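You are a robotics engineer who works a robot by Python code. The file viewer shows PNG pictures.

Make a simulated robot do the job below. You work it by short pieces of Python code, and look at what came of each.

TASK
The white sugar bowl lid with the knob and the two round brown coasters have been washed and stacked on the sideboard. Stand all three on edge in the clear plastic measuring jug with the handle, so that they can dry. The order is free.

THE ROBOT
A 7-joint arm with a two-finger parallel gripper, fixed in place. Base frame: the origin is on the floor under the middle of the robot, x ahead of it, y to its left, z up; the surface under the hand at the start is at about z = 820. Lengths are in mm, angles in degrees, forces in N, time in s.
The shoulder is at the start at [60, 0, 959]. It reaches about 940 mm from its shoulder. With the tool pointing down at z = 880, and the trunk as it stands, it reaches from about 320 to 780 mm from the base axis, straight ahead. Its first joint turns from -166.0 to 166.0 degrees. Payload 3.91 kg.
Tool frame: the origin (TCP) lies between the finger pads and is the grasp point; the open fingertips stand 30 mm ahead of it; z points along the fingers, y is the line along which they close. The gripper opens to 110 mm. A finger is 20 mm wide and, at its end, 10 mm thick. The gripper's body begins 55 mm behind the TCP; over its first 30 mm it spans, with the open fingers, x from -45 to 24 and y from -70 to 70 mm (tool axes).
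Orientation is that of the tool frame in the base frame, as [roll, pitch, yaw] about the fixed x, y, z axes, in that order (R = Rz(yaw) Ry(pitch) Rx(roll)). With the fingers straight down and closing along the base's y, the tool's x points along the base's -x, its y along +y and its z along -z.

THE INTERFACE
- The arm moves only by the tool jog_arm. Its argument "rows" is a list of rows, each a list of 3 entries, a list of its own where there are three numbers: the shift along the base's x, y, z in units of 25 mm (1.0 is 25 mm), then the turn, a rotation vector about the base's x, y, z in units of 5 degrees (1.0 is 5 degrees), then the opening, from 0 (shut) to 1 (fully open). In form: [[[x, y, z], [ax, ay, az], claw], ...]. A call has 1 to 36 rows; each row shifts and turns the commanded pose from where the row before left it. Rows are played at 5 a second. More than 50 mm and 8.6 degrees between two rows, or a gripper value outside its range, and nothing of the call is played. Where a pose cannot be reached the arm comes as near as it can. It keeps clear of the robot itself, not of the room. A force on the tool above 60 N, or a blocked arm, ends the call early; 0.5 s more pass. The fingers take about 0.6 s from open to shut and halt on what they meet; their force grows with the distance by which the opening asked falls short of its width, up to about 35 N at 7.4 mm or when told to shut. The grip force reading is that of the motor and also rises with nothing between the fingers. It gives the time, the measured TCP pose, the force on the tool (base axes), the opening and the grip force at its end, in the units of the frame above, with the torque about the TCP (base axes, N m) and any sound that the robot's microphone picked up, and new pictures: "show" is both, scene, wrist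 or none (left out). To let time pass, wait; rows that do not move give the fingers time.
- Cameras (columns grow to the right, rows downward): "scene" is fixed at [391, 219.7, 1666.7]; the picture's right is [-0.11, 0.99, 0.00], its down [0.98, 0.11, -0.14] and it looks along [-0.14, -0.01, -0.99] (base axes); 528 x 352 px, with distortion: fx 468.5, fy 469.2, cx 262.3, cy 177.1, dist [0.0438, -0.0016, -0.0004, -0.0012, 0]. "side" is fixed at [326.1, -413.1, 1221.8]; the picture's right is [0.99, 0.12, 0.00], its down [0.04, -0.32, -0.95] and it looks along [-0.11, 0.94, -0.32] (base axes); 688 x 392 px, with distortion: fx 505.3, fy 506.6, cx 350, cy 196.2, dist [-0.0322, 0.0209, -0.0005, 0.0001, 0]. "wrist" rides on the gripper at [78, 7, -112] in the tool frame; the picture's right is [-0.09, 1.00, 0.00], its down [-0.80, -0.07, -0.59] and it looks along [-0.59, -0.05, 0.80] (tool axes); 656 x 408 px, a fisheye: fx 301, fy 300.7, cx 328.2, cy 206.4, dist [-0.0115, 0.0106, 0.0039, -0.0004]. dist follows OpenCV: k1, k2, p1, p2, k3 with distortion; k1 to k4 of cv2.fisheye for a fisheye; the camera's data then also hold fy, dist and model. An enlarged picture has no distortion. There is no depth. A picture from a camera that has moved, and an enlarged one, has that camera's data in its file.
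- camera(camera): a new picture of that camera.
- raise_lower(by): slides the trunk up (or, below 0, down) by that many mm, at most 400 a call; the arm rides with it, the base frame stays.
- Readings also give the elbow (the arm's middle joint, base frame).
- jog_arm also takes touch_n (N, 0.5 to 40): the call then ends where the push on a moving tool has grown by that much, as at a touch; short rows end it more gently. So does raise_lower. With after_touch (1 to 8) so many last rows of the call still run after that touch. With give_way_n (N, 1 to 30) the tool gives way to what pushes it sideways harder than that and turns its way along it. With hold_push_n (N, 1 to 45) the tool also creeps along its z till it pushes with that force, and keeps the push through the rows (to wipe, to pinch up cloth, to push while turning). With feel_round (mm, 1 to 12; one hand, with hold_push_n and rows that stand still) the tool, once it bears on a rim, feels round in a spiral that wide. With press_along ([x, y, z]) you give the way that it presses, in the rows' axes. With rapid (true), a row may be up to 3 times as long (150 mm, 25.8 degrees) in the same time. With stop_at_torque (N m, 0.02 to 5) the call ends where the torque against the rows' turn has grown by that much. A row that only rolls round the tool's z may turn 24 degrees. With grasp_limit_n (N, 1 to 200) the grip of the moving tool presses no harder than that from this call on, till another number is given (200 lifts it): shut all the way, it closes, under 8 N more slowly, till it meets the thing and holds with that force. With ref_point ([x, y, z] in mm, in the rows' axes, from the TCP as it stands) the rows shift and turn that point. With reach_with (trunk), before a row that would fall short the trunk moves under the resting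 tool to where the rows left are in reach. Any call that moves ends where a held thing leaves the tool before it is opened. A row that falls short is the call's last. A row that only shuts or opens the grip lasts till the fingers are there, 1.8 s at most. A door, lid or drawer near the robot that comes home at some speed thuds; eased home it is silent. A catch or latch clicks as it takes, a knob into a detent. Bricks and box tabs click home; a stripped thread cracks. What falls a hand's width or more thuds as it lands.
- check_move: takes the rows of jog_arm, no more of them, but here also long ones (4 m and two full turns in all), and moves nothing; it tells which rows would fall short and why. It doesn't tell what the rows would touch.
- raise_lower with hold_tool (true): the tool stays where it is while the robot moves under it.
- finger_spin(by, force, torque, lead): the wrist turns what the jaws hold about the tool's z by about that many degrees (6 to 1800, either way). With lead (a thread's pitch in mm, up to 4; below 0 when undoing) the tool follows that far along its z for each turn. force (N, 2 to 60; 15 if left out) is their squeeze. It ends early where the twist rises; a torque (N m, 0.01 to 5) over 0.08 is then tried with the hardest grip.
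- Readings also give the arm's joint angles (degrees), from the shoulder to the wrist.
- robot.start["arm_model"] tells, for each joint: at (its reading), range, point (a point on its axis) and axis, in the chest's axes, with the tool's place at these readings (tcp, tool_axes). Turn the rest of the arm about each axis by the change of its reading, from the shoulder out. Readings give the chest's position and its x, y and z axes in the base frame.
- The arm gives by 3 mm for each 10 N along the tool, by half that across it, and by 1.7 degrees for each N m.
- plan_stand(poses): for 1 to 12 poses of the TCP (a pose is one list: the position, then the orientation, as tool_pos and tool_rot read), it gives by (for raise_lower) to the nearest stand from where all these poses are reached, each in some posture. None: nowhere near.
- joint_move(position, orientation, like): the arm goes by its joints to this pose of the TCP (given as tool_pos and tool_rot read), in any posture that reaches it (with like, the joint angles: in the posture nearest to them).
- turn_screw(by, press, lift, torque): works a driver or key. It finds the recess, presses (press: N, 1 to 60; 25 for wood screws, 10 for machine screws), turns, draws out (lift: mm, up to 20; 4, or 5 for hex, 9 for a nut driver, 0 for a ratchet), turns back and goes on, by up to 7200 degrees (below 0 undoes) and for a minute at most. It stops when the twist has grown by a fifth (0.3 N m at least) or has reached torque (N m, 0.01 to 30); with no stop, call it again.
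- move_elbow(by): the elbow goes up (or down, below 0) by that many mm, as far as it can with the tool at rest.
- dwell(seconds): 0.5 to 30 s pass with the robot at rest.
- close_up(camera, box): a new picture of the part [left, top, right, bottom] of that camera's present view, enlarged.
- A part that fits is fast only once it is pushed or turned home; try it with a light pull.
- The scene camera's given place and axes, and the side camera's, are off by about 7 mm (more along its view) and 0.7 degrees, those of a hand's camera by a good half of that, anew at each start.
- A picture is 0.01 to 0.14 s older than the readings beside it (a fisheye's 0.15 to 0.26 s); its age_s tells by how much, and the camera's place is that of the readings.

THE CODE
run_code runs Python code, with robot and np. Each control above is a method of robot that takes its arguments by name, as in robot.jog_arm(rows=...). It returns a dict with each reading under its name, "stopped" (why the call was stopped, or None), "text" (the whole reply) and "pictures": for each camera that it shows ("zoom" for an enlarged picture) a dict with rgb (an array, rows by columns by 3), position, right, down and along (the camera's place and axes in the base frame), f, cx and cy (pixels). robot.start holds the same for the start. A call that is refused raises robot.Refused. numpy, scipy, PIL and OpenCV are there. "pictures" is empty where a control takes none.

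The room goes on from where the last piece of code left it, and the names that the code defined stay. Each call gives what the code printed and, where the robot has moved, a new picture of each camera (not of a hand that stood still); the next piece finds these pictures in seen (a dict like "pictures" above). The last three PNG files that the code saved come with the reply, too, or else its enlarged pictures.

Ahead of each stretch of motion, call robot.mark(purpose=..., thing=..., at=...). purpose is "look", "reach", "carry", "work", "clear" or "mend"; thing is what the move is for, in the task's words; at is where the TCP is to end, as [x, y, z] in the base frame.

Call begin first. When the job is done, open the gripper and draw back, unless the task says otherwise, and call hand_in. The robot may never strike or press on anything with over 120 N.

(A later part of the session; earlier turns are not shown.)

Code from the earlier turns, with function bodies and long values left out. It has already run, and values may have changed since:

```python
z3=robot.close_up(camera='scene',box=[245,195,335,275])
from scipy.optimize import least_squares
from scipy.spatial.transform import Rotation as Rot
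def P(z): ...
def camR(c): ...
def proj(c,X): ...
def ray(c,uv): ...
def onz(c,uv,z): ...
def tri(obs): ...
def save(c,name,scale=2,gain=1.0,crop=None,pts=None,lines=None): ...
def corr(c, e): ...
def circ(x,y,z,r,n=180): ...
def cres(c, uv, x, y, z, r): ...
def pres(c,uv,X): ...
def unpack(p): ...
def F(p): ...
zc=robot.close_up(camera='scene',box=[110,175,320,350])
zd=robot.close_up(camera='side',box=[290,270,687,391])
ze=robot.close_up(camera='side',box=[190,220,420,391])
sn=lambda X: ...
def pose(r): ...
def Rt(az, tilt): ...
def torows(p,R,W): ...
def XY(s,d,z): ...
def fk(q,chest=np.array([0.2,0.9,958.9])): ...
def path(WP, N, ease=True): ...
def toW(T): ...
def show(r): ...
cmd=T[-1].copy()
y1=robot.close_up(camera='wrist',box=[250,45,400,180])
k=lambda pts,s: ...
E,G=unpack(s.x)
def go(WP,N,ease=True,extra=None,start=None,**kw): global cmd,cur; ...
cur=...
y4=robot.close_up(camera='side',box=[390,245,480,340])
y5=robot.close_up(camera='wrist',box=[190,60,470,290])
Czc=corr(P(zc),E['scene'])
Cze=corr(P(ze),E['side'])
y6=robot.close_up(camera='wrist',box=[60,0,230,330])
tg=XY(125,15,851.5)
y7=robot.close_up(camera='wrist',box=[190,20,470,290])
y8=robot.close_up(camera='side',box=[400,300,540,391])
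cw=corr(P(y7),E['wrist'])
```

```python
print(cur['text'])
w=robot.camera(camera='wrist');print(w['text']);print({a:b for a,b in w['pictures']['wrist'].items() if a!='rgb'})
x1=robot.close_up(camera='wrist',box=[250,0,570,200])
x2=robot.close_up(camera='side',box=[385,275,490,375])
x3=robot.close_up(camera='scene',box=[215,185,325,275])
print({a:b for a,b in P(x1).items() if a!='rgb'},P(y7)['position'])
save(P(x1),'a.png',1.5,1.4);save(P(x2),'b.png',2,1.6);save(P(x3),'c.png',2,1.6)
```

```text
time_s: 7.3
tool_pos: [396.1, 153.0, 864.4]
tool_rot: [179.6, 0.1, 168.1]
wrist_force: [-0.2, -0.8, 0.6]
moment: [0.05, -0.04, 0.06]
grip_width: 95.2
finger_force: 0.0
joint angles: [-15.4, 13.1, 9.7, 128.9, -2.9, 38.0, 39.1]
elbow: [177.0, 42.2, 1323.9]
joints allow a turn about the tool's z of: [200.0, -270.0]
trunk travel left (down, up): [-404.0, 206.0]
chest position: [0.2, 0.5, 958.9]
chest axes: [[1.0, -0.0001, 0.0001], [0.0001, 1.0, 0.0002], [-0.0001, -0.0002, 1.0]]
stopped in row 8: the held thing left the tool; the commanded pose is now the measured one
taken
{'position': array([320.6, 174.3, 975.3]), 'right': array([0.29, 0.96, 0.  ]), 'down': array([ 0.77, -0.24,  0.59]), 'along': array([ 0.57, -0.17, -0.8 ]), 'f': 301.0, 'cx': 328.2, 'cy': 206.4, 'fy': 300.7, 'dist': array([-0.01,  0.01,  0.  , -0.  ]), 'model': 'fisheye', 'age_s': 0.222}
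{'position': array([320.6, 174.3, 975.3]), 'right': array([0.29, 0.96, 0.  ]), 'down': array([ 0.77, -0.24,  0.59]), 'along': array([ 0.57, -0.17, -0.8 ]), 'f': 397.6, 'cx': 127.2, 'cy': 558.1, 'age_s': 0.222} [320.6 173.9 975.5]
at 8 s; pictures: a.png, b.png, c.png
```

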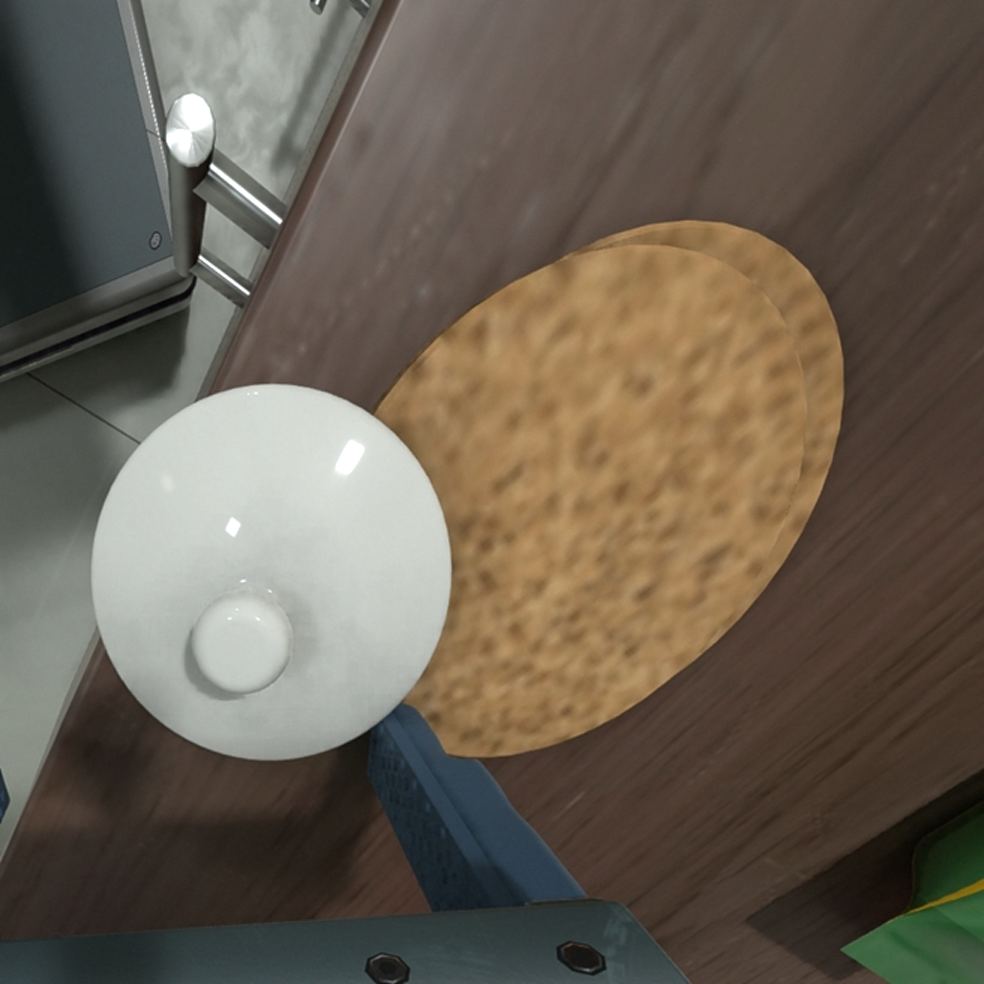

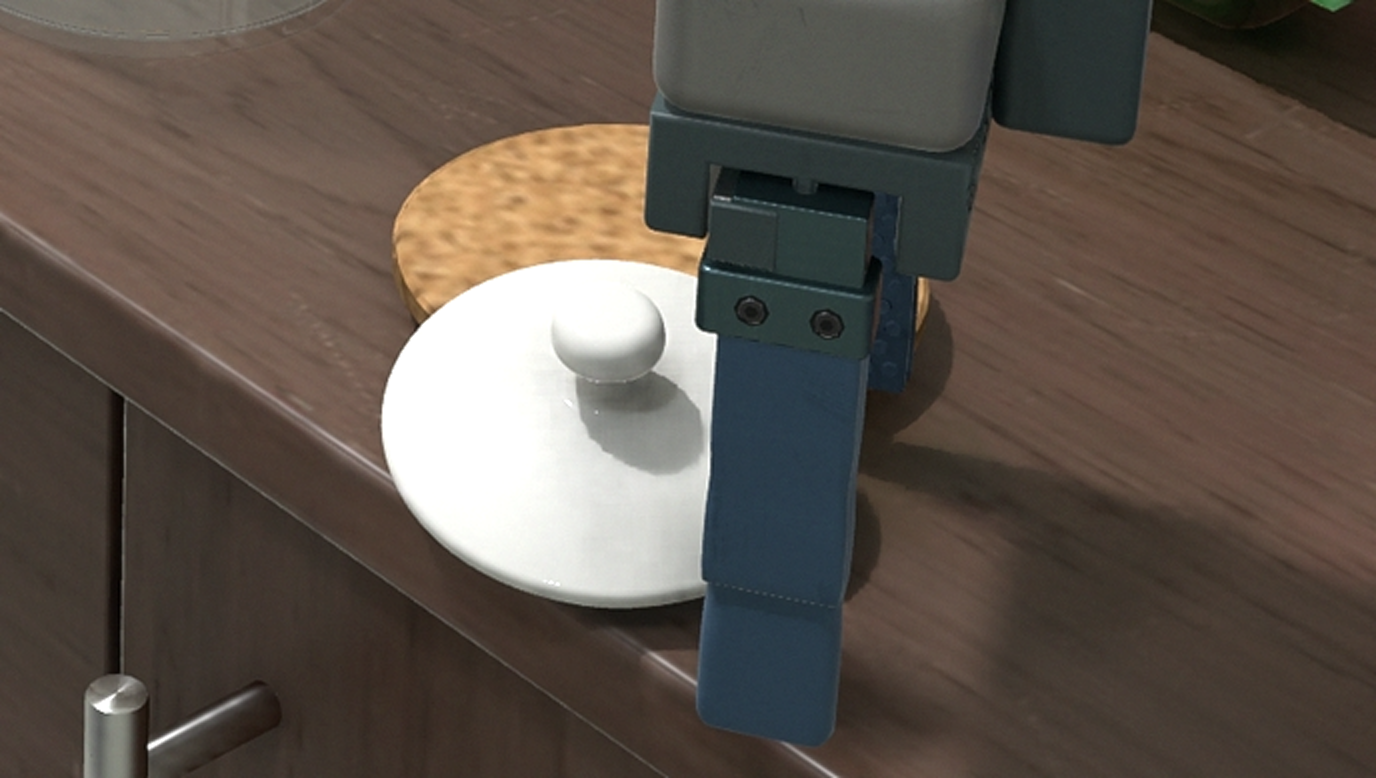

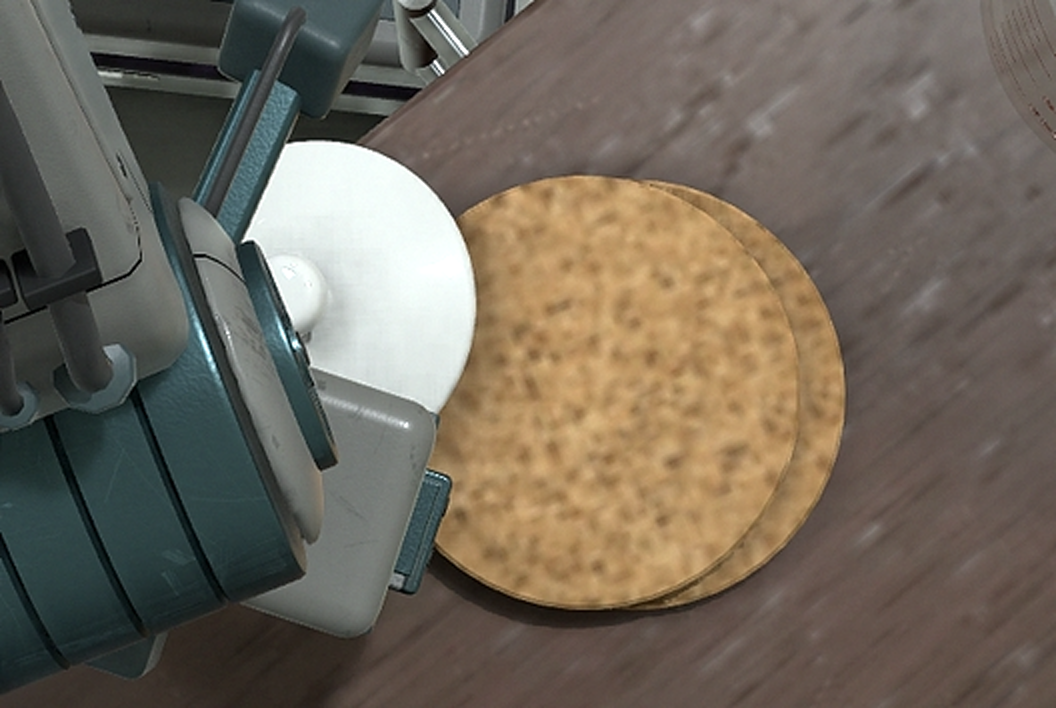

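```python
cw=corr(P(y5),E['wrist'])
def fing(pos,R,w,side):
    return [R.apply([[ -10,side*w/2,-20],[-10,side*w/2,30],[10,side*w/2,30],[10,side*w/2,-20]])+pos]
pg=np.array([373.8,264.4,851.6]);Rg=Rot.from_euler('xyz',[-179.8,0,-180],degrees=True)
L=[proj(cw,l) for sd_ in(-1,1) for l in fing(pg,Rg,98.4,sd_)]
save(P(y5),'a.png',2,2.0,lines=L+[proj(cw,circ(372.7,264.4,831,49.5))],crop=[40,100,620,520])
save(P(y5),'b.png',2,2.0,crop=[40,100,620,520])
c3=corr(P(x3),E['scene'])
def fitc(c,uv,z):
    Q=onz(c,uv,z)[:,:2]; f=least_squares(lambda p:np.linalg.norm(Q-p[:2],axis=1)-p[2],np.r_[Q.mean(0),45]); return f.x,f.fun
print('top',fitc(c3,k([(585,175),(799,390),(590,607),(470,208),(440,546),(745,533)],2),831))
print('low',fitc(c3,k([(846,395),(700,194),(790,254),(770,556),(680,603)],2),825.5))
print('orig',fitc(corr(P(z3),E['scene']),[(133.5,180),(375,180),(254,59),(254,302)],831))
print('y5',fitc(cw,[(112,300),(515,295),(315,132),(315,488),(150,196),(470,190)],831))
save(P(y4),'c.png',3,2.0,crop=[180,140,500,370])
```

```text
top (array([372.42, 244.08,  49.31]), array([-0.02, -0.01,  0.34,  0.09, -0.25, -0.15]))
low (array([372.12, 255.71,  48.83]), array([ 0.26,  0.01, -0.12, -0.34,  0.19]))
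orig (array([372.54, 263.32,  49.45]), array([ 0.03,  0.03, -0.03, -0.03]))
y5 (array([370.25, 264.54,  49.18]), array([-0.25, -0.22, -0.7 ,  0.02,  0.58,  0.57]))
at 8 s; pictures: a.png, b.png, c.png
```

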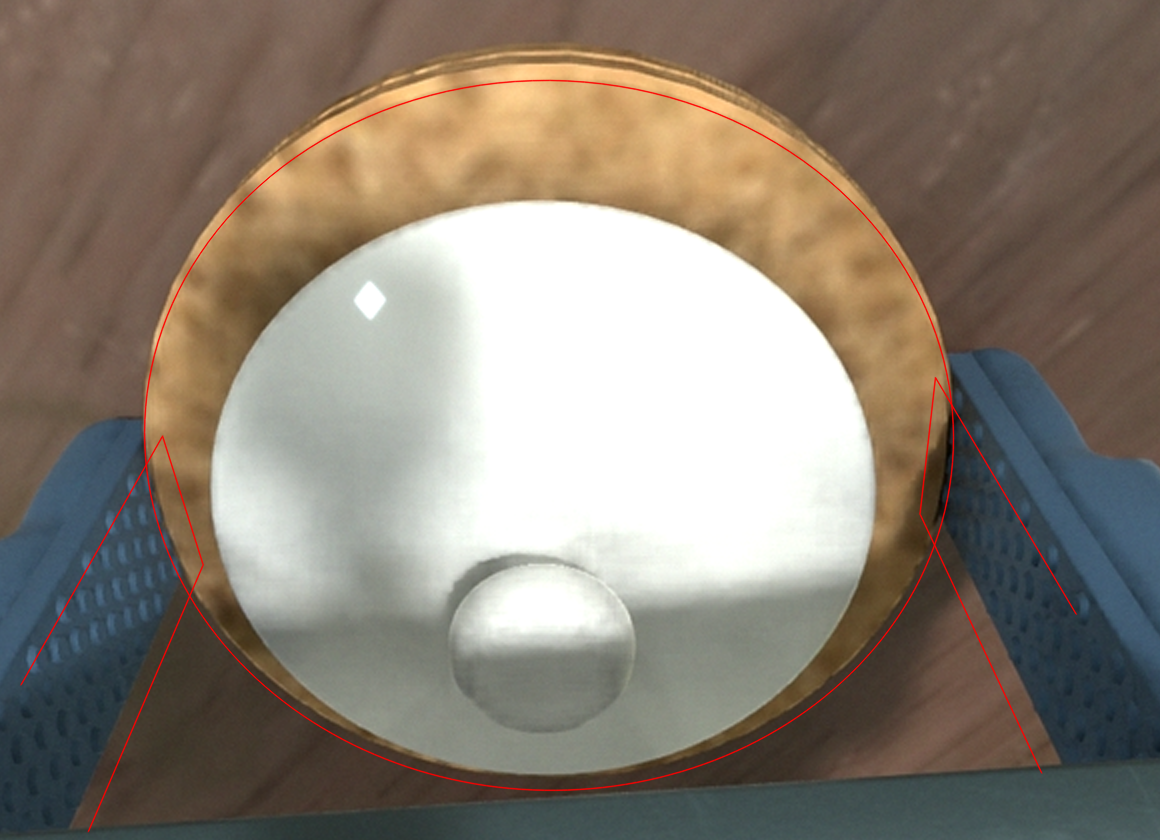

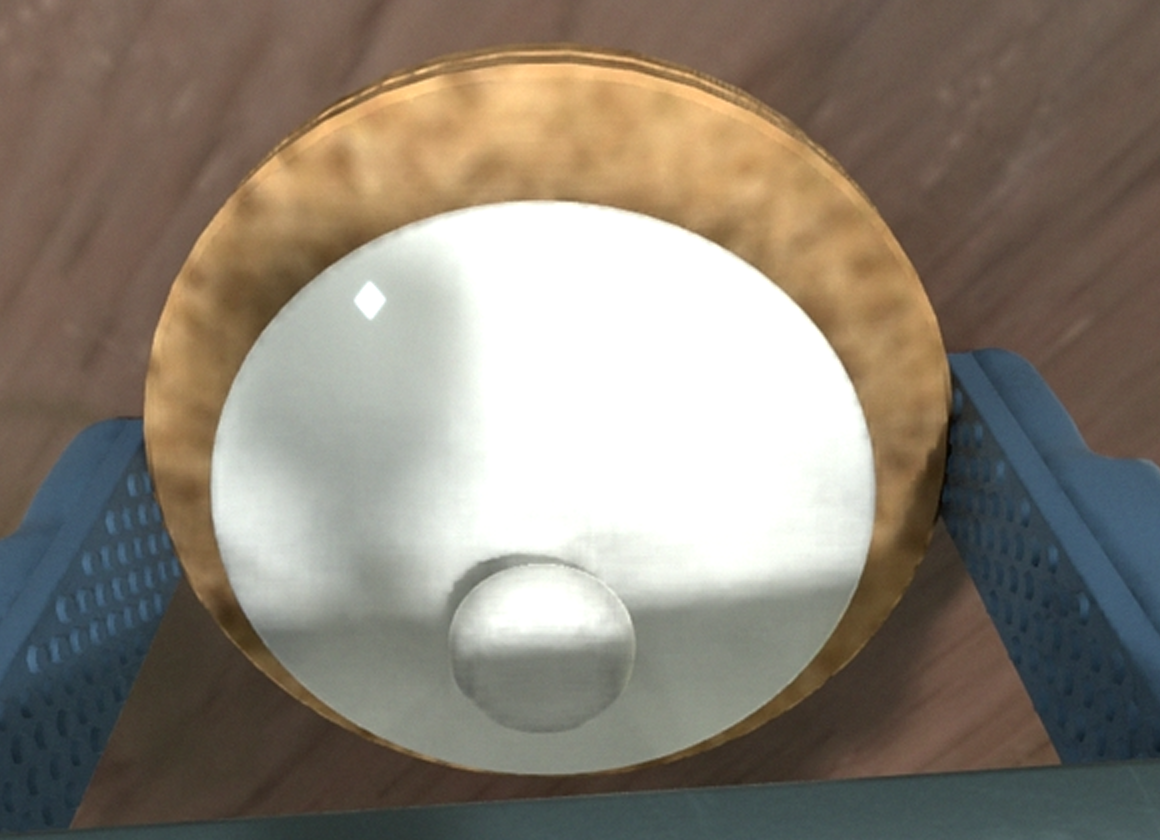

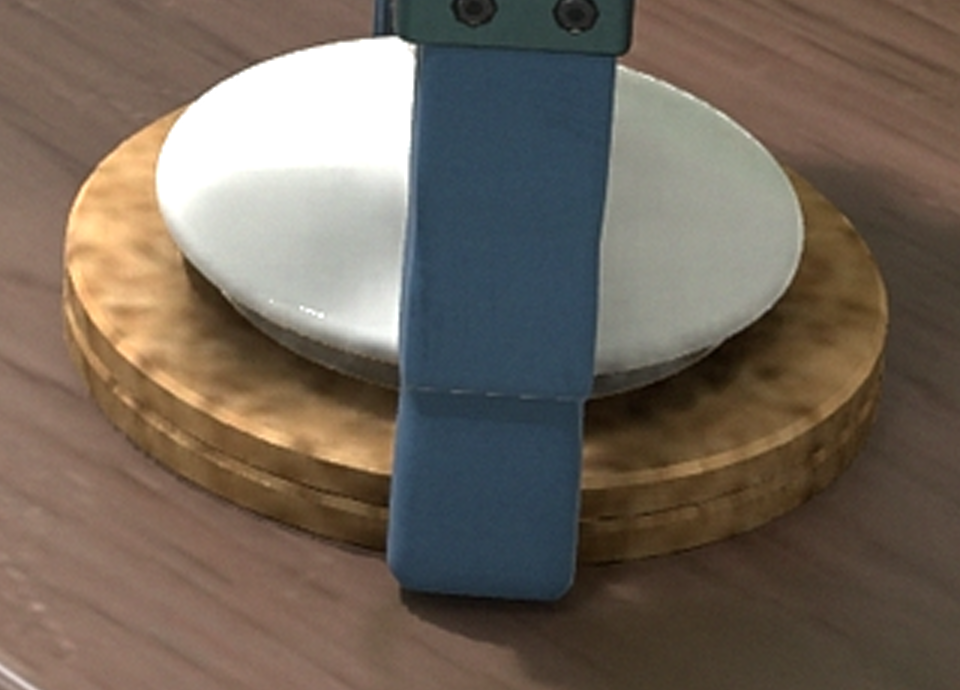

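```python
import glob
print(sorted(glob.glob('*.png')))
x4=robot.close_up(camera='wrist',box=[190,60,470,290])
cw=corr(P(x4),E['wrist'])
# tool pose from camera pose
c0=robot.start['pictures']['wrist'];p0_,R0_=pose(robot.start)
Tc=R0_.inv().apply(c0['position']-p0_);Rc=R0_.inv().as_matrix()@camR(c0).T
def toolof(c):
    R=Rot.from_matrix(camR(c).T@Rc.T);return c['position']-R.apply(Tc),R
pn,Rn=toolof(P(x4));print(pn,Rn.as_euler('xyz',degrees=True),Tc)
L=[proj(cw,l) for sd_ in(-1,1) for l in fing(pn,Rn,95.2,sd_)]
save(P(x4),'a.png',2,2.0,lines=L,crop=[40,100,620,520])
```

```text
['a.png', 'b.png', 'c.png']
[394.65 152.75 863.97] [179.85  -0.   168.17] [  76.9     6.21 -111.31]
at 8 s; pictures: a.png
```

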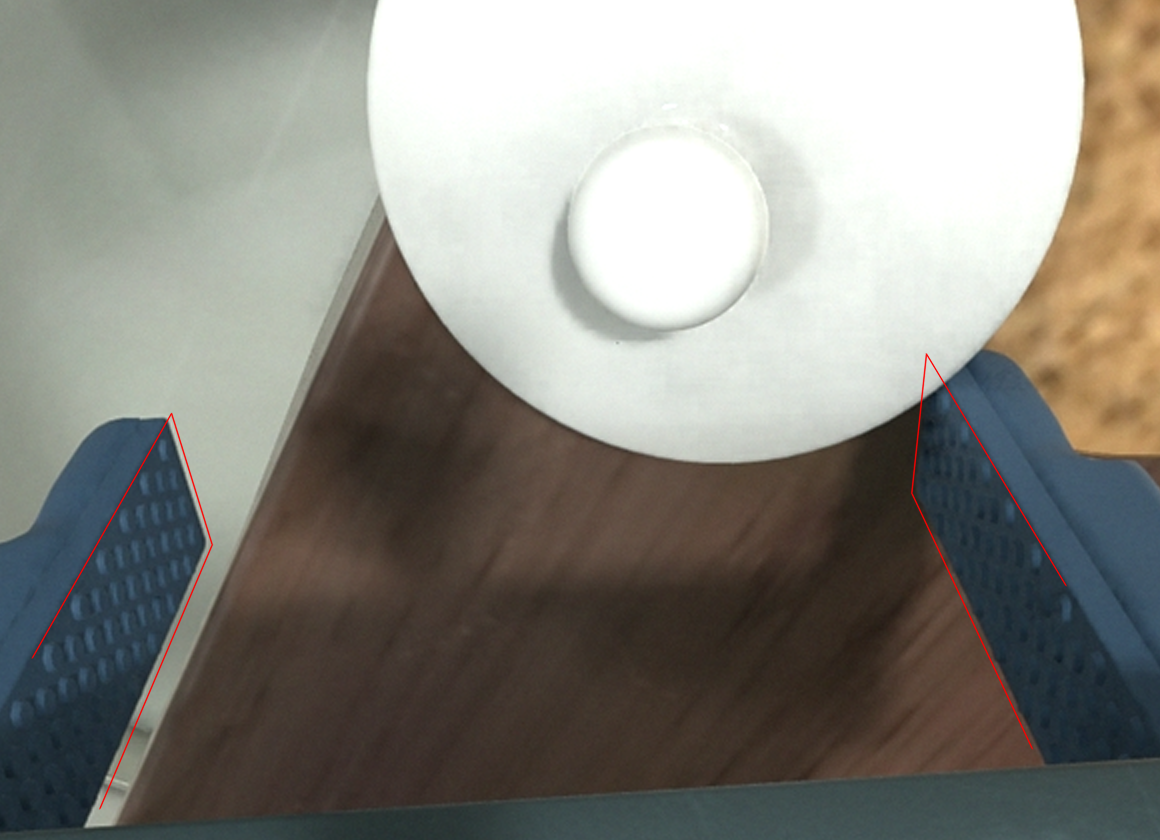

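```python
print('y1',toolof(P(y1))[0],[370.9,262.6,945.7],fk(np.array([-25.4,10.3,16.5,116.4,-3.6,53.8,43.8]))[0],'cmd 370,263,945')
print('y5',toolof(P(y5))[0],[373.8,264.4,851.6],fk(np.array([-27.4,19.8,14.8,121.8,-7.9,39.3,47.5]))[0],'cmd 372,263.5,851.5')
print('y7',toolof(P(y7))[0],cur['tool_pos'],fk(np.array(cur['joint angles']))[0])
def cres3(c,uv,X,N,r):
    d=ray(c,uv); t=((X-c['position'])@N)/(d@N); v=c['position']+d*t[:,None]-X; rr=np.linalg.norm(v,axis=1); nn=v/rr[:,None]
    m=np.cross(np.cross(N,nn),d); m/=np.linalg.norm(m,axis=1)[:,None]; return (rr-r)*np.abs((m*nn).sum(1))
def circ3(X,N,r,m=120):
    e1=np.cross(N,[0.3,0.5,0.81]);e1/=np.linalg.norm(e1);e2=np.cross(N,e1);t=np.linspace(0,2*np.pi,m)
    return X+r*(np.outer(np.cos(t),e1)+np.outer(np.sin(t),e2))
cw=corr(P(x1),E['wrist']);cs=corr(P(x2),E['side']);c3=corr(P(x3),E['scene'])
ob=[(cw,k([(92,572),(452,568),(272,384),(275,760),(140,445),(400,700)],1.5),k([(241,642)],1.5)[0]),
    (cs,k([(382,425),(598,260),(620,606),(450,545),(440,309)],2),k([(608,331)],2)[0]),
    (c3,k([(320,141),(476,305),(440,195),(440,408)],2),k([(285,297)],2)[0])]
def Fl(p,ob):
    N=np.r_[p[3:5],1];N/=np.linalg.norm(N);r=[]
    for c,uv,kn in ob: r+=list(cres3(c,uv,p[:3],N,38.8))+list(pres(c,kn,p[:3]+22.1*N))
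    return np.array(r)
f=least_squares(Fl,[356,187,836,0,-.2],args=(ob,));LX=f.x[:3];LN=np.r_[f.x[3:],1];LN/=np.linalg.norm(LN)
print(LX,LN,np.degrees(np.arccos(LN[2])),np.degrees(np.arctan2(-LN[1],-LN[0])),np.round(f.fun,1),sn(LX));KN=LX+22.1*LN;print('knob',KN)
rim=Rn.inv().apply(circ3(LX,LN,38.8,360)-pn)
dx=np.maximum(np.abs(rim[:,0])-10,0);dy=np.maximum(np.abs(rim[:,1]-52.6)-5,0);i=np.argmin(np.hypot(dx,dy));print(np.hypot(dx,dy)[i],rim[i],Rn.inv().apply(LX-pn))
```

```text
y1 [369.57 264.69 944.98] [370.9, 262.6, 945.7] [370.73 263.85 945.05] cmd 370,263,945
y5 [370.88 264.74 851.16] [373.8, 264.4, 851.6] [373.85 265.33 852.  ] cmd 372,263.5,851.5
y7 [394.58 152.53 864.09] [396.1, 153.0, 864.4] [395.94 153.13 864.17]
[362.13 179.78 836.32] [-0.05 -0.26  0.96] 15.255498663381564 78.5406879343815 [-0.3  0.1 -0.8  0.2 -0.7 -0.1 -1.  -0.2 -0.3  0.2 -0.4  0.5 -0.1  0.
  0.  -0.1 -0.2  0.8 -0.1  0.9 -0.8  0.6 -0.1 -0. ] [ 53.73  27.54 836.32]
knob [360.97 174.08 857.65]
0.9734450747364569 [10.59 46.83 20.43] [37.37 19.71 27.7 ]
at 8 s; pictures: none, as the robot has not moved
```

```python
cmd=np.array([396.1,153.0,864.4,78.1,-0.3,0.87])
print((Rt(78.1,-0.3)*pose(cur)[1].inv()).as_rotvec(degrees=True),(Rt(78.1,0.3)*pose(cur)[1].inv()).as_rotvec(degrees=True))
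g=KN+23*LN
robot.mark(purpose='mend',thing='the white sugar bowl lid that slid off the coasters',at=[float(v) for v in g])
go([[398.5,158,872,78.1,0,0.87],[392,158,895,78.2,5,0.8],[368,161,903,78.4,13,0.55],[*(KN+36*LN),78.5,15,0.42],[*g,78.5,15,0.4]],10)
v1=robot.close_up(camera='wrist',box=[220,60,440,270])
v2=robot.close_up(camera='side',box=[385,275,490,375])
```

```text
[-0.66  0.24 -0.  ] [-0.08  0.12 -0.  ]
{'stopped': None, 'time_s': 10.2, 'tool_pos': [360.0, 166.7, 879.3], 'tool_rot': [164.1, 0.1, 168.4], 'wrist_force': [0.2, 0.4, -0.3], 'moment': [0.0, 0.02, -0.04], 'grip_width': 59.2, 'finger_force': 0.1, 'joint angles': [-8.5, 5.0, 13.4, 138.4, 24.5, 30.2, 12.8], 'elbow': [127.9, 18.3, 1334.5], 'chest position': [0.1, 0.8, 958.9]}
cmd [359.77 168.15 879.84  78.5   15.     0.4 ]
at 10 s; pictures: scene, wrist, side, 047_zoom.png, 048_zoom.png
```

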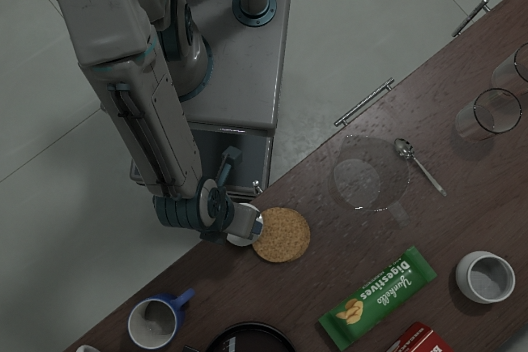

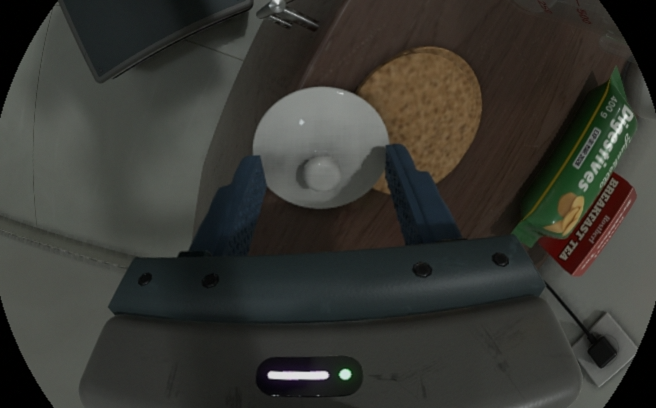

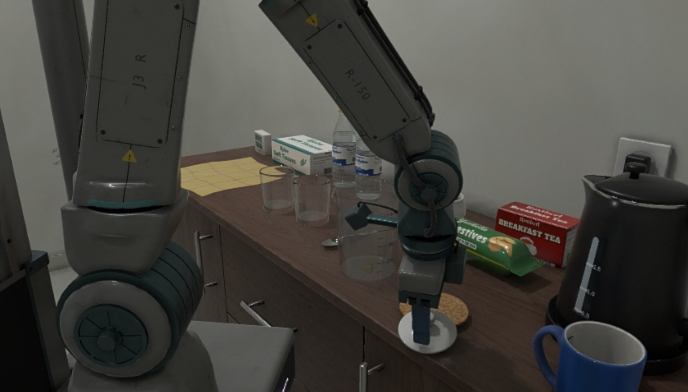

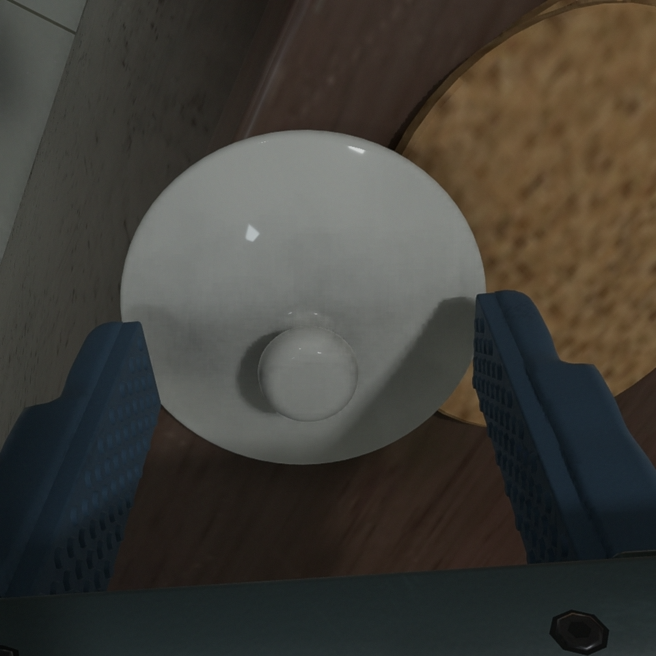

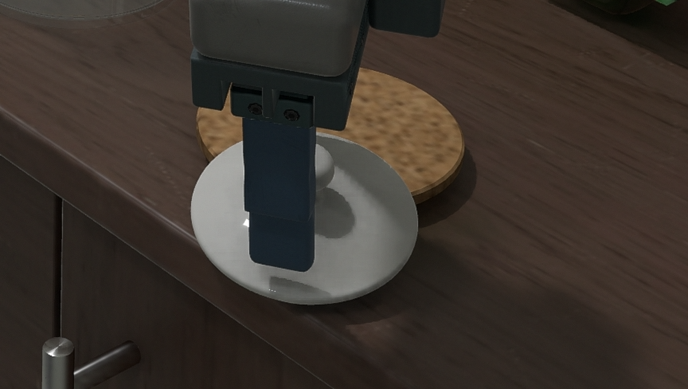

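```python
cur=robot.jog_arm(rows=[[[0,0,0],[0,0,0],0.0]],grasp_limit_n=200);cmd[5]=0;show(cur)
if 14<cur['grip_width']<24:
    robot.mark(purpose='mend',thing='the white sugar bowl lid, back onto the coasters',at=[372.4,246,886])
    go([[360,169,896,79,12,0]],4)
v1=robot.close_up(camera='wrist',box=[220,30,500,270])
v2=robot.close_up(camera='side',box=[385,265,490,365])
```

```text
{'stopped': None, 'time_s': 11.2, 'tool_pos': [360.2, 166.8, 879.0], 'tool_rot': [164.2, 0.0, 168.4], 'wrist_force': [0.2, -0.6, -0.5], 'moment': [-0.01, 0.0, 0.01], 'grip_width': 18.6, 'finger_force': 34.8, 'joint angles': [-8.5, 5.0, 13.4, 138.4, 24.5, 30.1, 12.9], 'elbow': [128.7, 19.2, 1334.7], 'chest position': [0.2, 0.8, 958.9]}
{'stopped': None, 'time_s': 12.4, 'tool_pos': [359.1, 166.7, 895.8], 'tool_rot': [167.1, -0.1, 169.0], 'wrist_force': [-0.5, 0.3, -0.6], 'moment': [-0.01, 0.0, -0.03], 'grip_width': 18.6, 'finger_force': 34.6, 'joint angles': [-10.1, 3.2, 13.2, 136.2, 17.7, 34.7, 20.3], 'elbow': [115.0, 17.2, 1338.5], 'chest position': [0.2, 0.8, 958.9]}
cmd [360. 169. 896.  79.  12.   0.]
at 12 s; pictures: scene, wrist, side, 052_zoom.png, 053_zoom.png
```

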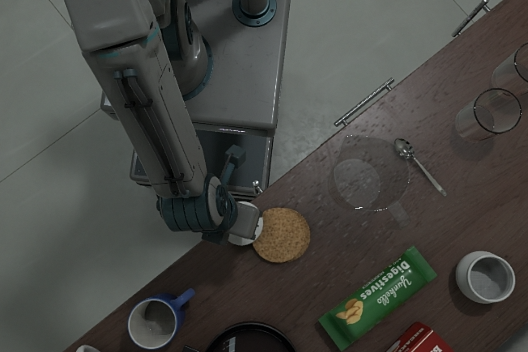

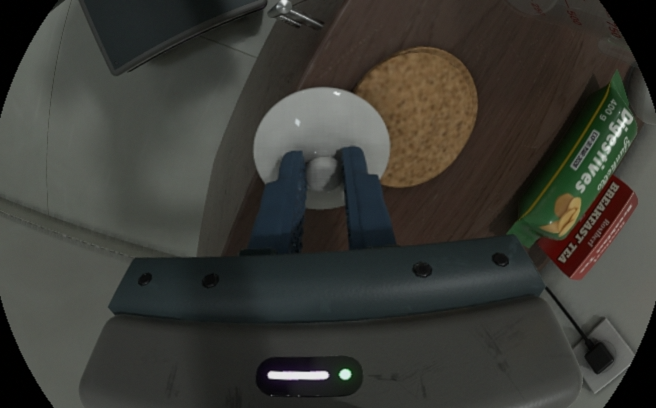

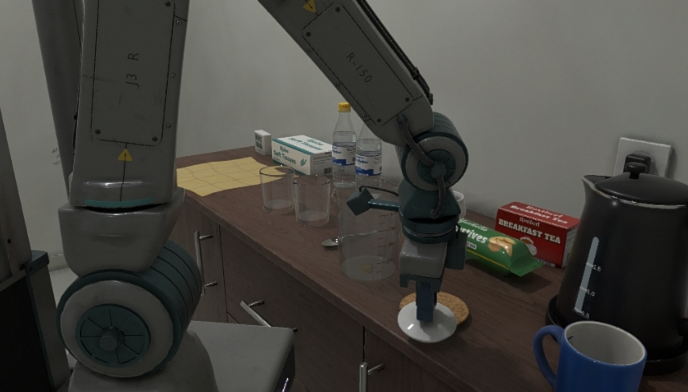

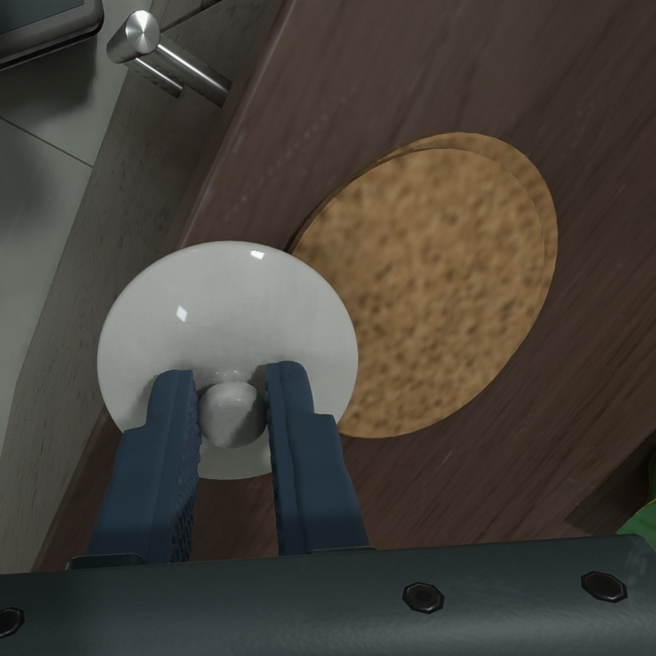

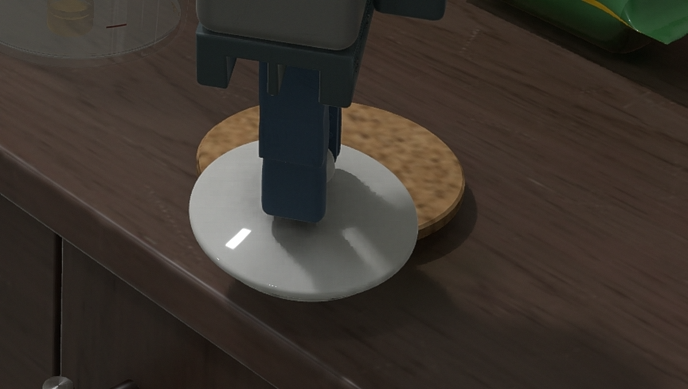

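```python
cmd[4]+=0.7
def wcam(c,r):
    # hand-camera pose from the tool reading
    p,R=pose(r);d=dict(c);d['position']=p+R.apply(Tc);d['right'],d['down'],d['along']=(R.as_matrix()@Rc).T;return corr(d,E['wrist'])
cw=wcam(P(v1),cur);cs=corr(P(v2),E['side'])
ob=[(cw,[(97.5,358),(358,355),(228,241),(232,479),(135,275),(320,272)],(232,414)),
    (cs,[(189.5,207),(417.5,226),(305,299),(240,146),(380,169),(230,274),(380,279)],None)]
def Fl(p,ob):
    N=np.r_[p[3:5],1];N/=np.linalg.norm(N);r=[]
    for c,uv,kn in ob:
        r+=list(cres3(c,uv,p[:3],N,38.9))
        if kn is not None: r+=list(pres(c,kn,p[:3]+22.1*N))
    return np.array(r)
f=least_squares(Fl,[360,180,850,0,-.2],args=(ob,));LX=f.x[:3];LN=np.r_[f.x[3:],1];LN/=np.linalg.norm(LN)
p,R=pose(cur);print(np.round(f.fun,1),R.inv().apply(LX-p),np.degrees(R.inv().apply(LN)[:2]))
print('top',fitc(cw,[(545,255),(440,148),(375,437),(500,365),(340,190)],831))
v3=robot.close_up(camera='scene',box=[235,195,325,275]);c3=corr(P(v3),E['scene'])
save(P(v3),'a.png',2,1.6,lines=[proj(c3,circ(372.4,244.1,831,49.4)),proj(c3,circ(372.2,255.2,825.5,49.4))])
save(P(v1),'b.png',1.5,1.6,lines=[proj(cw,circ3(LX,LN,38.9))])
```

```text
[-0.6 -0.3 -0.5  0.4 -0.1 -0.   0.3  0.1  0.2 -0.6 -0.2  0.6  0.6 -0.9
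  0.1 -1. ] [ 0.07 -1.11 43.54] [-1.71  3.1 ]
top (array([373.61, 243.42,  49.6 ]), array([ 0.8 , -0.23,  0.39, -0.87, -0.08]))
at 12 s; pictures: a.png, b.png
```

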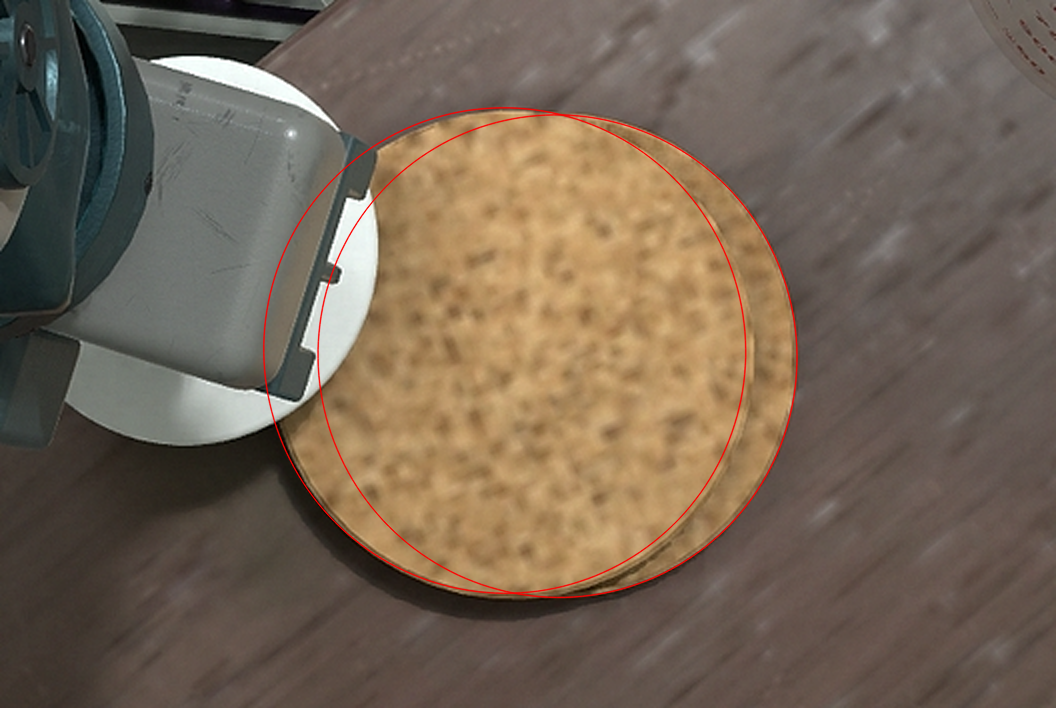

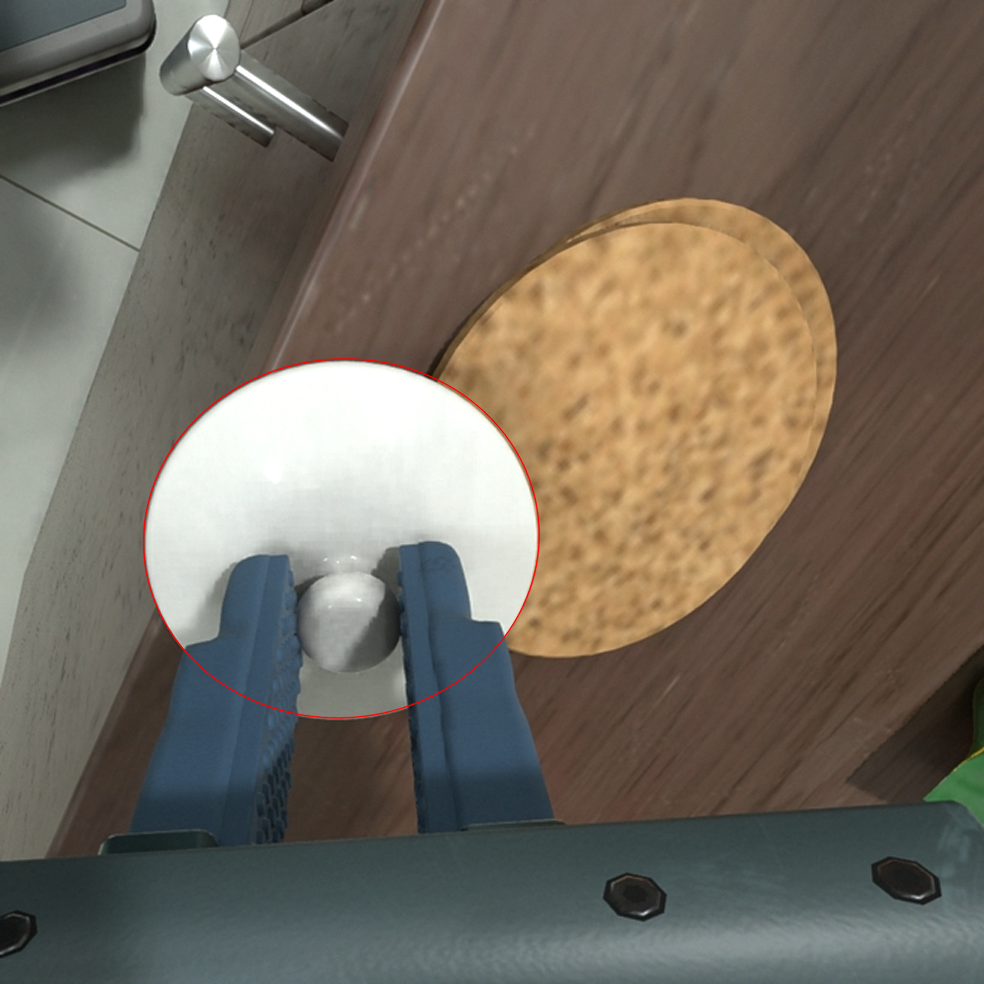

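```python
go([[367,215,900,85,5,0],[372.5,247,896,89.5,1,0],[373,249.5,888,90,0.7,0]],8)
e=np.array([372.8,249.0])-np.array(cur['tool_pos'][:2]);ez=cur['tool_pos'][2]-cmd[2];print(e,ez)
e=np.clip(e,-3,3)
go([[cmd[0]+e[0],cmd[1]+e[1],884.0-ez,90,0.7,0]],3,touch_n=3)
v1=robot.close_up(camera='wrist',box=[210,50,440,270])
v2=robot.close_up(camera='side',box=[385,255,490,345])
```

```text
{'stopped': None, 'time_s': 14.3, 'tool_pos': [371.4, 249.9, 887.8], 'tool_rot': [179.1, 0.1, 179.9], 'wrist_force': [-0.3, 0.4, -0.7], 'moment': [0.01, 0.01, 0.0], 'grip_width': 18.6, 'finger_force': 35.2, 'joint angles': [-23.6, 14.2, 16.5, 122.4, -4.9, 43.3, 43.4], 'elbow': [174.5, 62.7, 1318.1], 'chest position': [0.3, 1.0, 958.9]}
cmd [373.  249.5 888.   90.    0.7   0. ]
[ 1.4 -0.9] -0.1999999999999318
{'stopped': "stopped in row 3: the force on the tool changed by as much as was asked; the commanded pose now lies on the row's line, as far along as the tool got", 'time_s': 15.7, 'tool_pos': [373.3, 249.1, 885.8], 'tool_rot': [179.0, 0.2, 179.9], 'wrist_force': [-0.7, 0.0, 1.0], 'moment': [0.02, 0.01, -0.01], 'grip_width': 18.4, 'finger_force': 34.6, 'joint angles': [-23.5, 14.6, 16.4, 122.5, -5.1, 42.8, 43.2], 'elbow': [175.9, 63.2, 1319.4], 'chest position': [0.2, 0.8, 958.9]}
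cmd [374.4 248.6 884.2  90.    0.7   0. ]
at 16 s; pictures: scene, wrist, side, 058_zoom.png, 059_zoom.png
```

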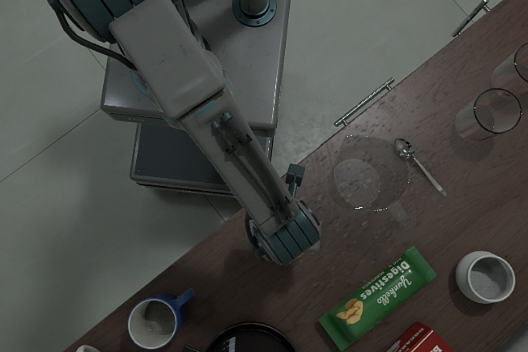

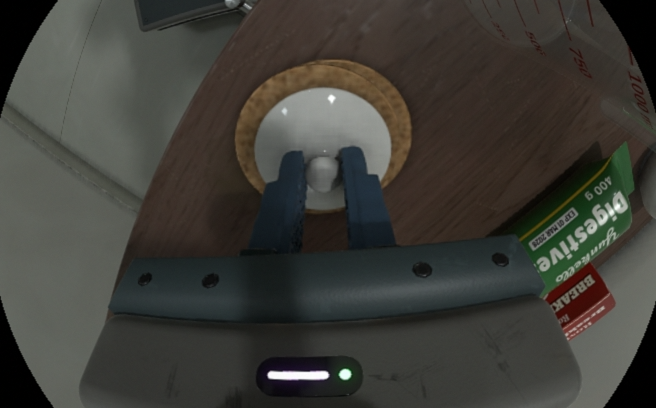

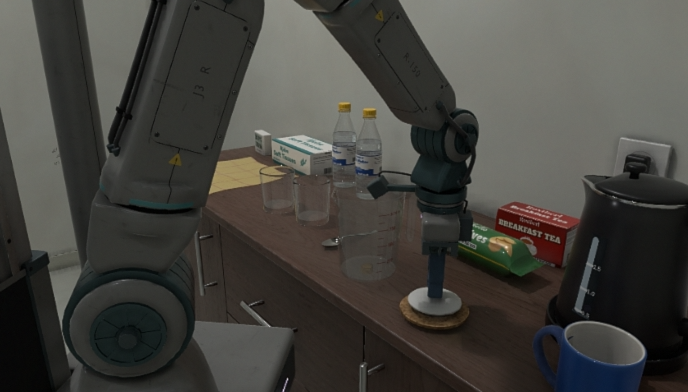

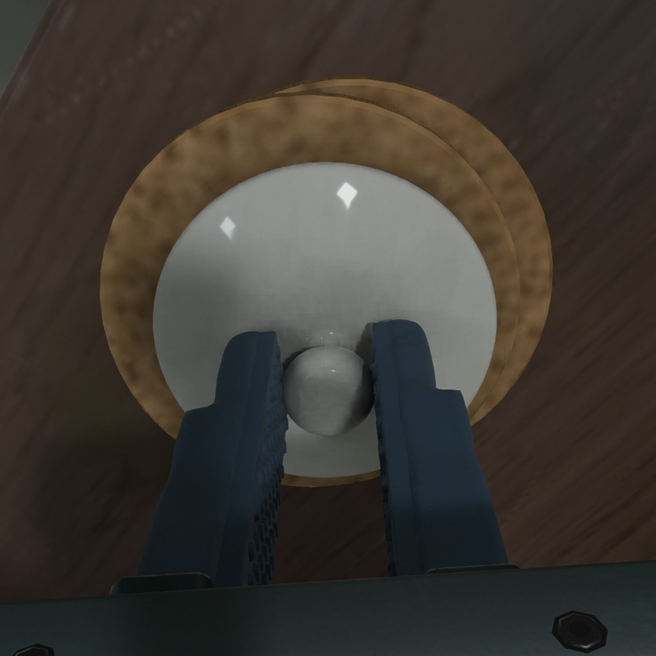

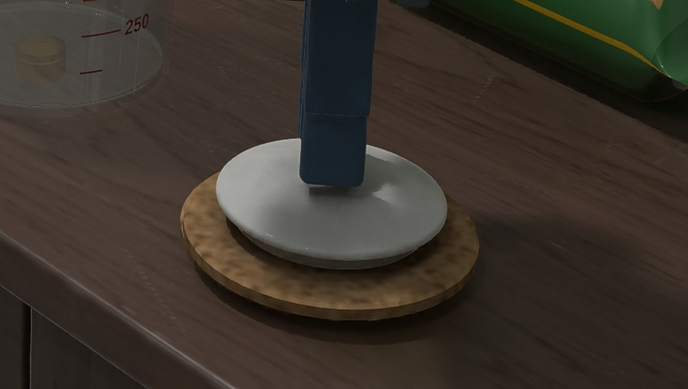

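```python
cw=wcam(P(v1),cur)
print('top',fitc(cw,[(100.5,290),(520,285),(310,95),(330,486),(150,163),(460,155),(150,413)],831))
print('low',fitc(cw,[(552,265),(350,79),(450,107),(520,178),(520,378),(485,413)],825.5))
print('lid',fitc(cw,[(153,322),(497,318),(325,162),(330,477)],840.7))
p,R=pose(cur)
for uv in [(276,331),(373,323)]:
    d=R.inv().apply(ray(cw,uv)[0]);o=R.inv().apply(cw['position']-p);print(o+d*(30-o[2])/d[2])
```

```text
top (array([374.63, 246.06,  49.47]), array([ 0.15, -0.05, -0.01,  0.18,  0.07, -0.05, -0.29]))
low (array([373.83, 254.06,  49.72]), array([ 0.5 ,  0.26, -0.06, -0.71,  0.6 , -0.59]))
lid (array([374.78, 249.14,  39.02]), array([-0.02, -0.02,  0.03,  0.02]))
[ 9.43 -9.93 30.  ]
[ 9.52  9.91 30.  ]
at 16 s; pictures: none, as the robot has not moved
```

```python
cmd=np.array([373.8,249.0,885.8,90,0.7,0])
robot.mark(purpose='reach',thing='the two brown coasters under the lid',at=[373,252.5,851.5])
cur=robot.jog_arm(rows=[[[0,0,0],[0,0,0],1.0]]);cmd[5]=1;show(cur)
off=np.array(cur['tool_pos'])-cmd[:3];print(off)
cmd[:3]=cur['tool_pos']
go([[373.3,248.8,866,90,-0.3,1],[373.3,249.0,859.5,90,-0.3,1],[373.3,252.0,857.3,90,-0.3,1],[373.3,252.5,851.6,90,-0.3,1]],11,touch_n=4)
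v1=robot.close_up(camera='wrist',box=[190,60,470,290])
v2=robot.close_up(camera='side',box=[385,265,490,355])
```

```text
{'stopped': None, 'time_s': 16.6, 'tool_pos': [373.3, 249.6, 885.6], 'tool_rot': [179.0, 0.2, 179.9], 'wrist_force': [0.5, 0.1, -0.5], 'moment': [-0.01, -0.02, 0.01], 'grip_width': 109.7, 'finger_force': 0.0, 'joint angles': [-23.6, 14.7, 16.4, 122.5, -5.1, 42.8, 43.3], 'elbow': [175.9, 63.2, 1319.4], 'chest position': [0.2, 0.9, 958.9]}
[-0.5  0.6 -0.2]
{'stopped': None, 'time_s': 19.2, 'tool_pos': [373.1, 251.4, 850.7], 'tool_rot': [-179.9, -0.2, 179.9], 'wrist_force': [-0.2, -0.3, 0.1], 'moment': [0.05, 0.03, 0.01], 'grip_width': 109.7, 'finger_force': 0.2, 'joint angles': [-25.4, 19.1, 15.3, 123.3, -7.8, 38.8, 46.1], 'elbow': [197.0, 75.7, 1308.1], 'chest position': [0.3, 0.9, 958.9]}
cmd [373.3 252.5 851.6  90.   -0.3   1. ]
at 19 s; pictures: scene, wrist, side, 063_zoom.png, 064_zoom.png
```

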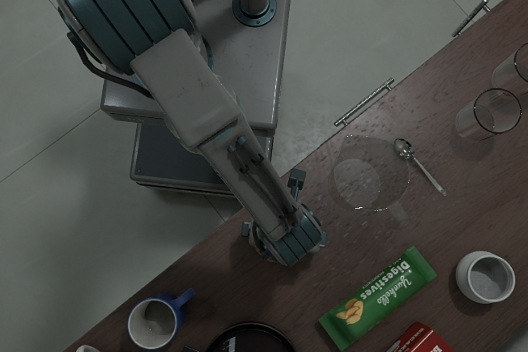

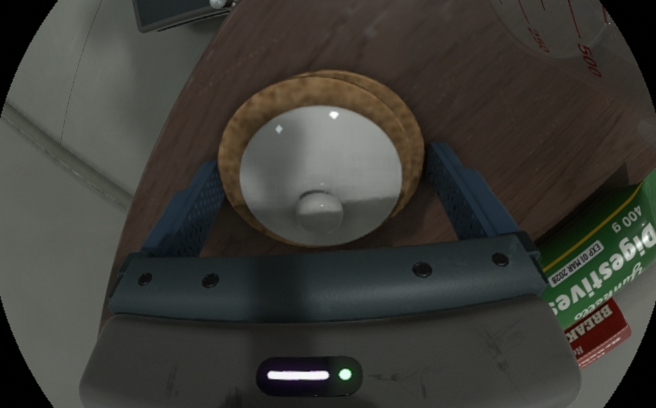

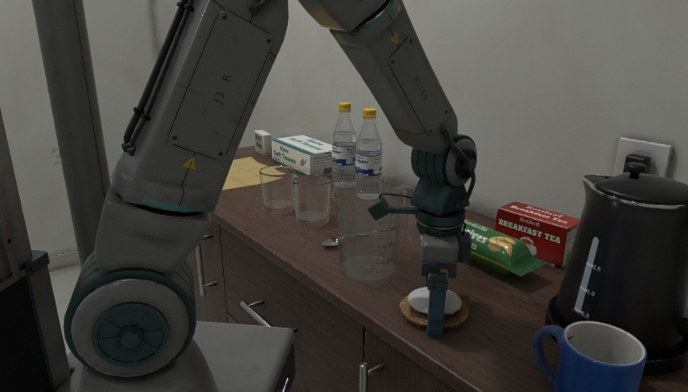

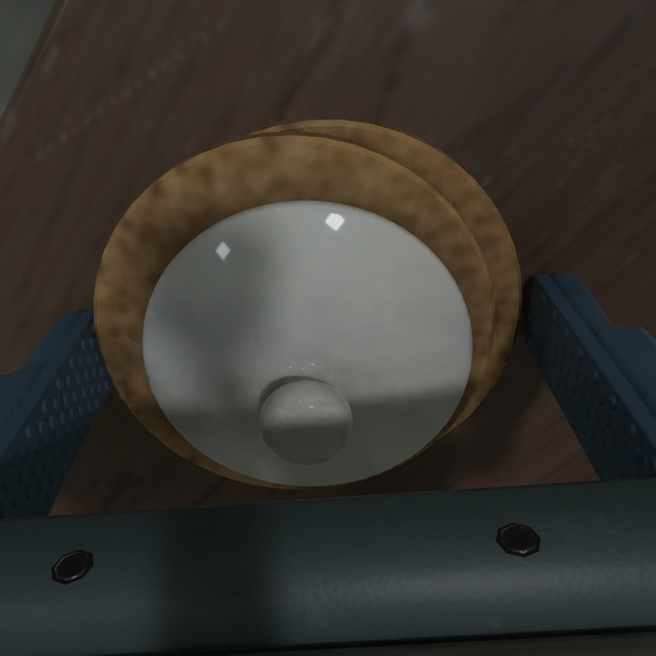

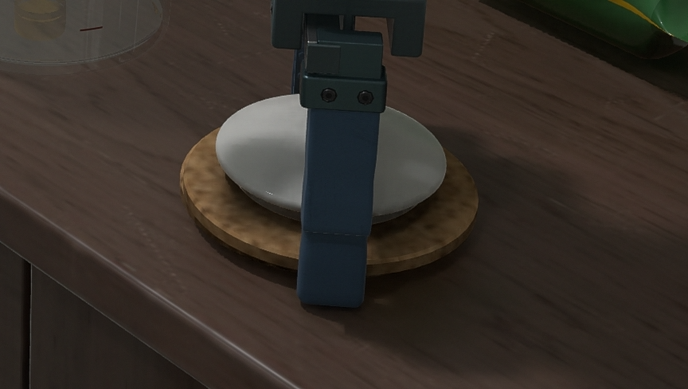

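```python
cur=robot.jog_arm(rows=[[[0,0,0],[0,0,0],g] for g in (0.965,0.93,0.895,0.78)]);cmd[5]=0.78;show(cur)
v1=robot.close_up(camera='wrist',box=[190,60,470,290])
v2=robot.close_up(camera='side',box=[385,265,490,355])
```

```text
{'stopped': None, 'time_s': 20.5, 'tool_pos': [374.1, 251.8, 851.0], 'tool_rot': [-179.9, -0.2, 179.9], 'wrist_force': [-0.5, -0.3, -0.7], 'moment': [0.03, 0.0, -0.02], 'grip_width': 98.4, 'finger_force': 34.7, 'joint angles': [-25.3, 19.0, 15.3, 123.3, -7.7, 38.9, 46.0], 'elbow': [197.0, 75.7, 1308.1], 'chest position': [0.2, 0.8, 958.9]}
at 21 s; pictures: scene, wrist, side, 067_zoom.png, 068_zoom.png
```

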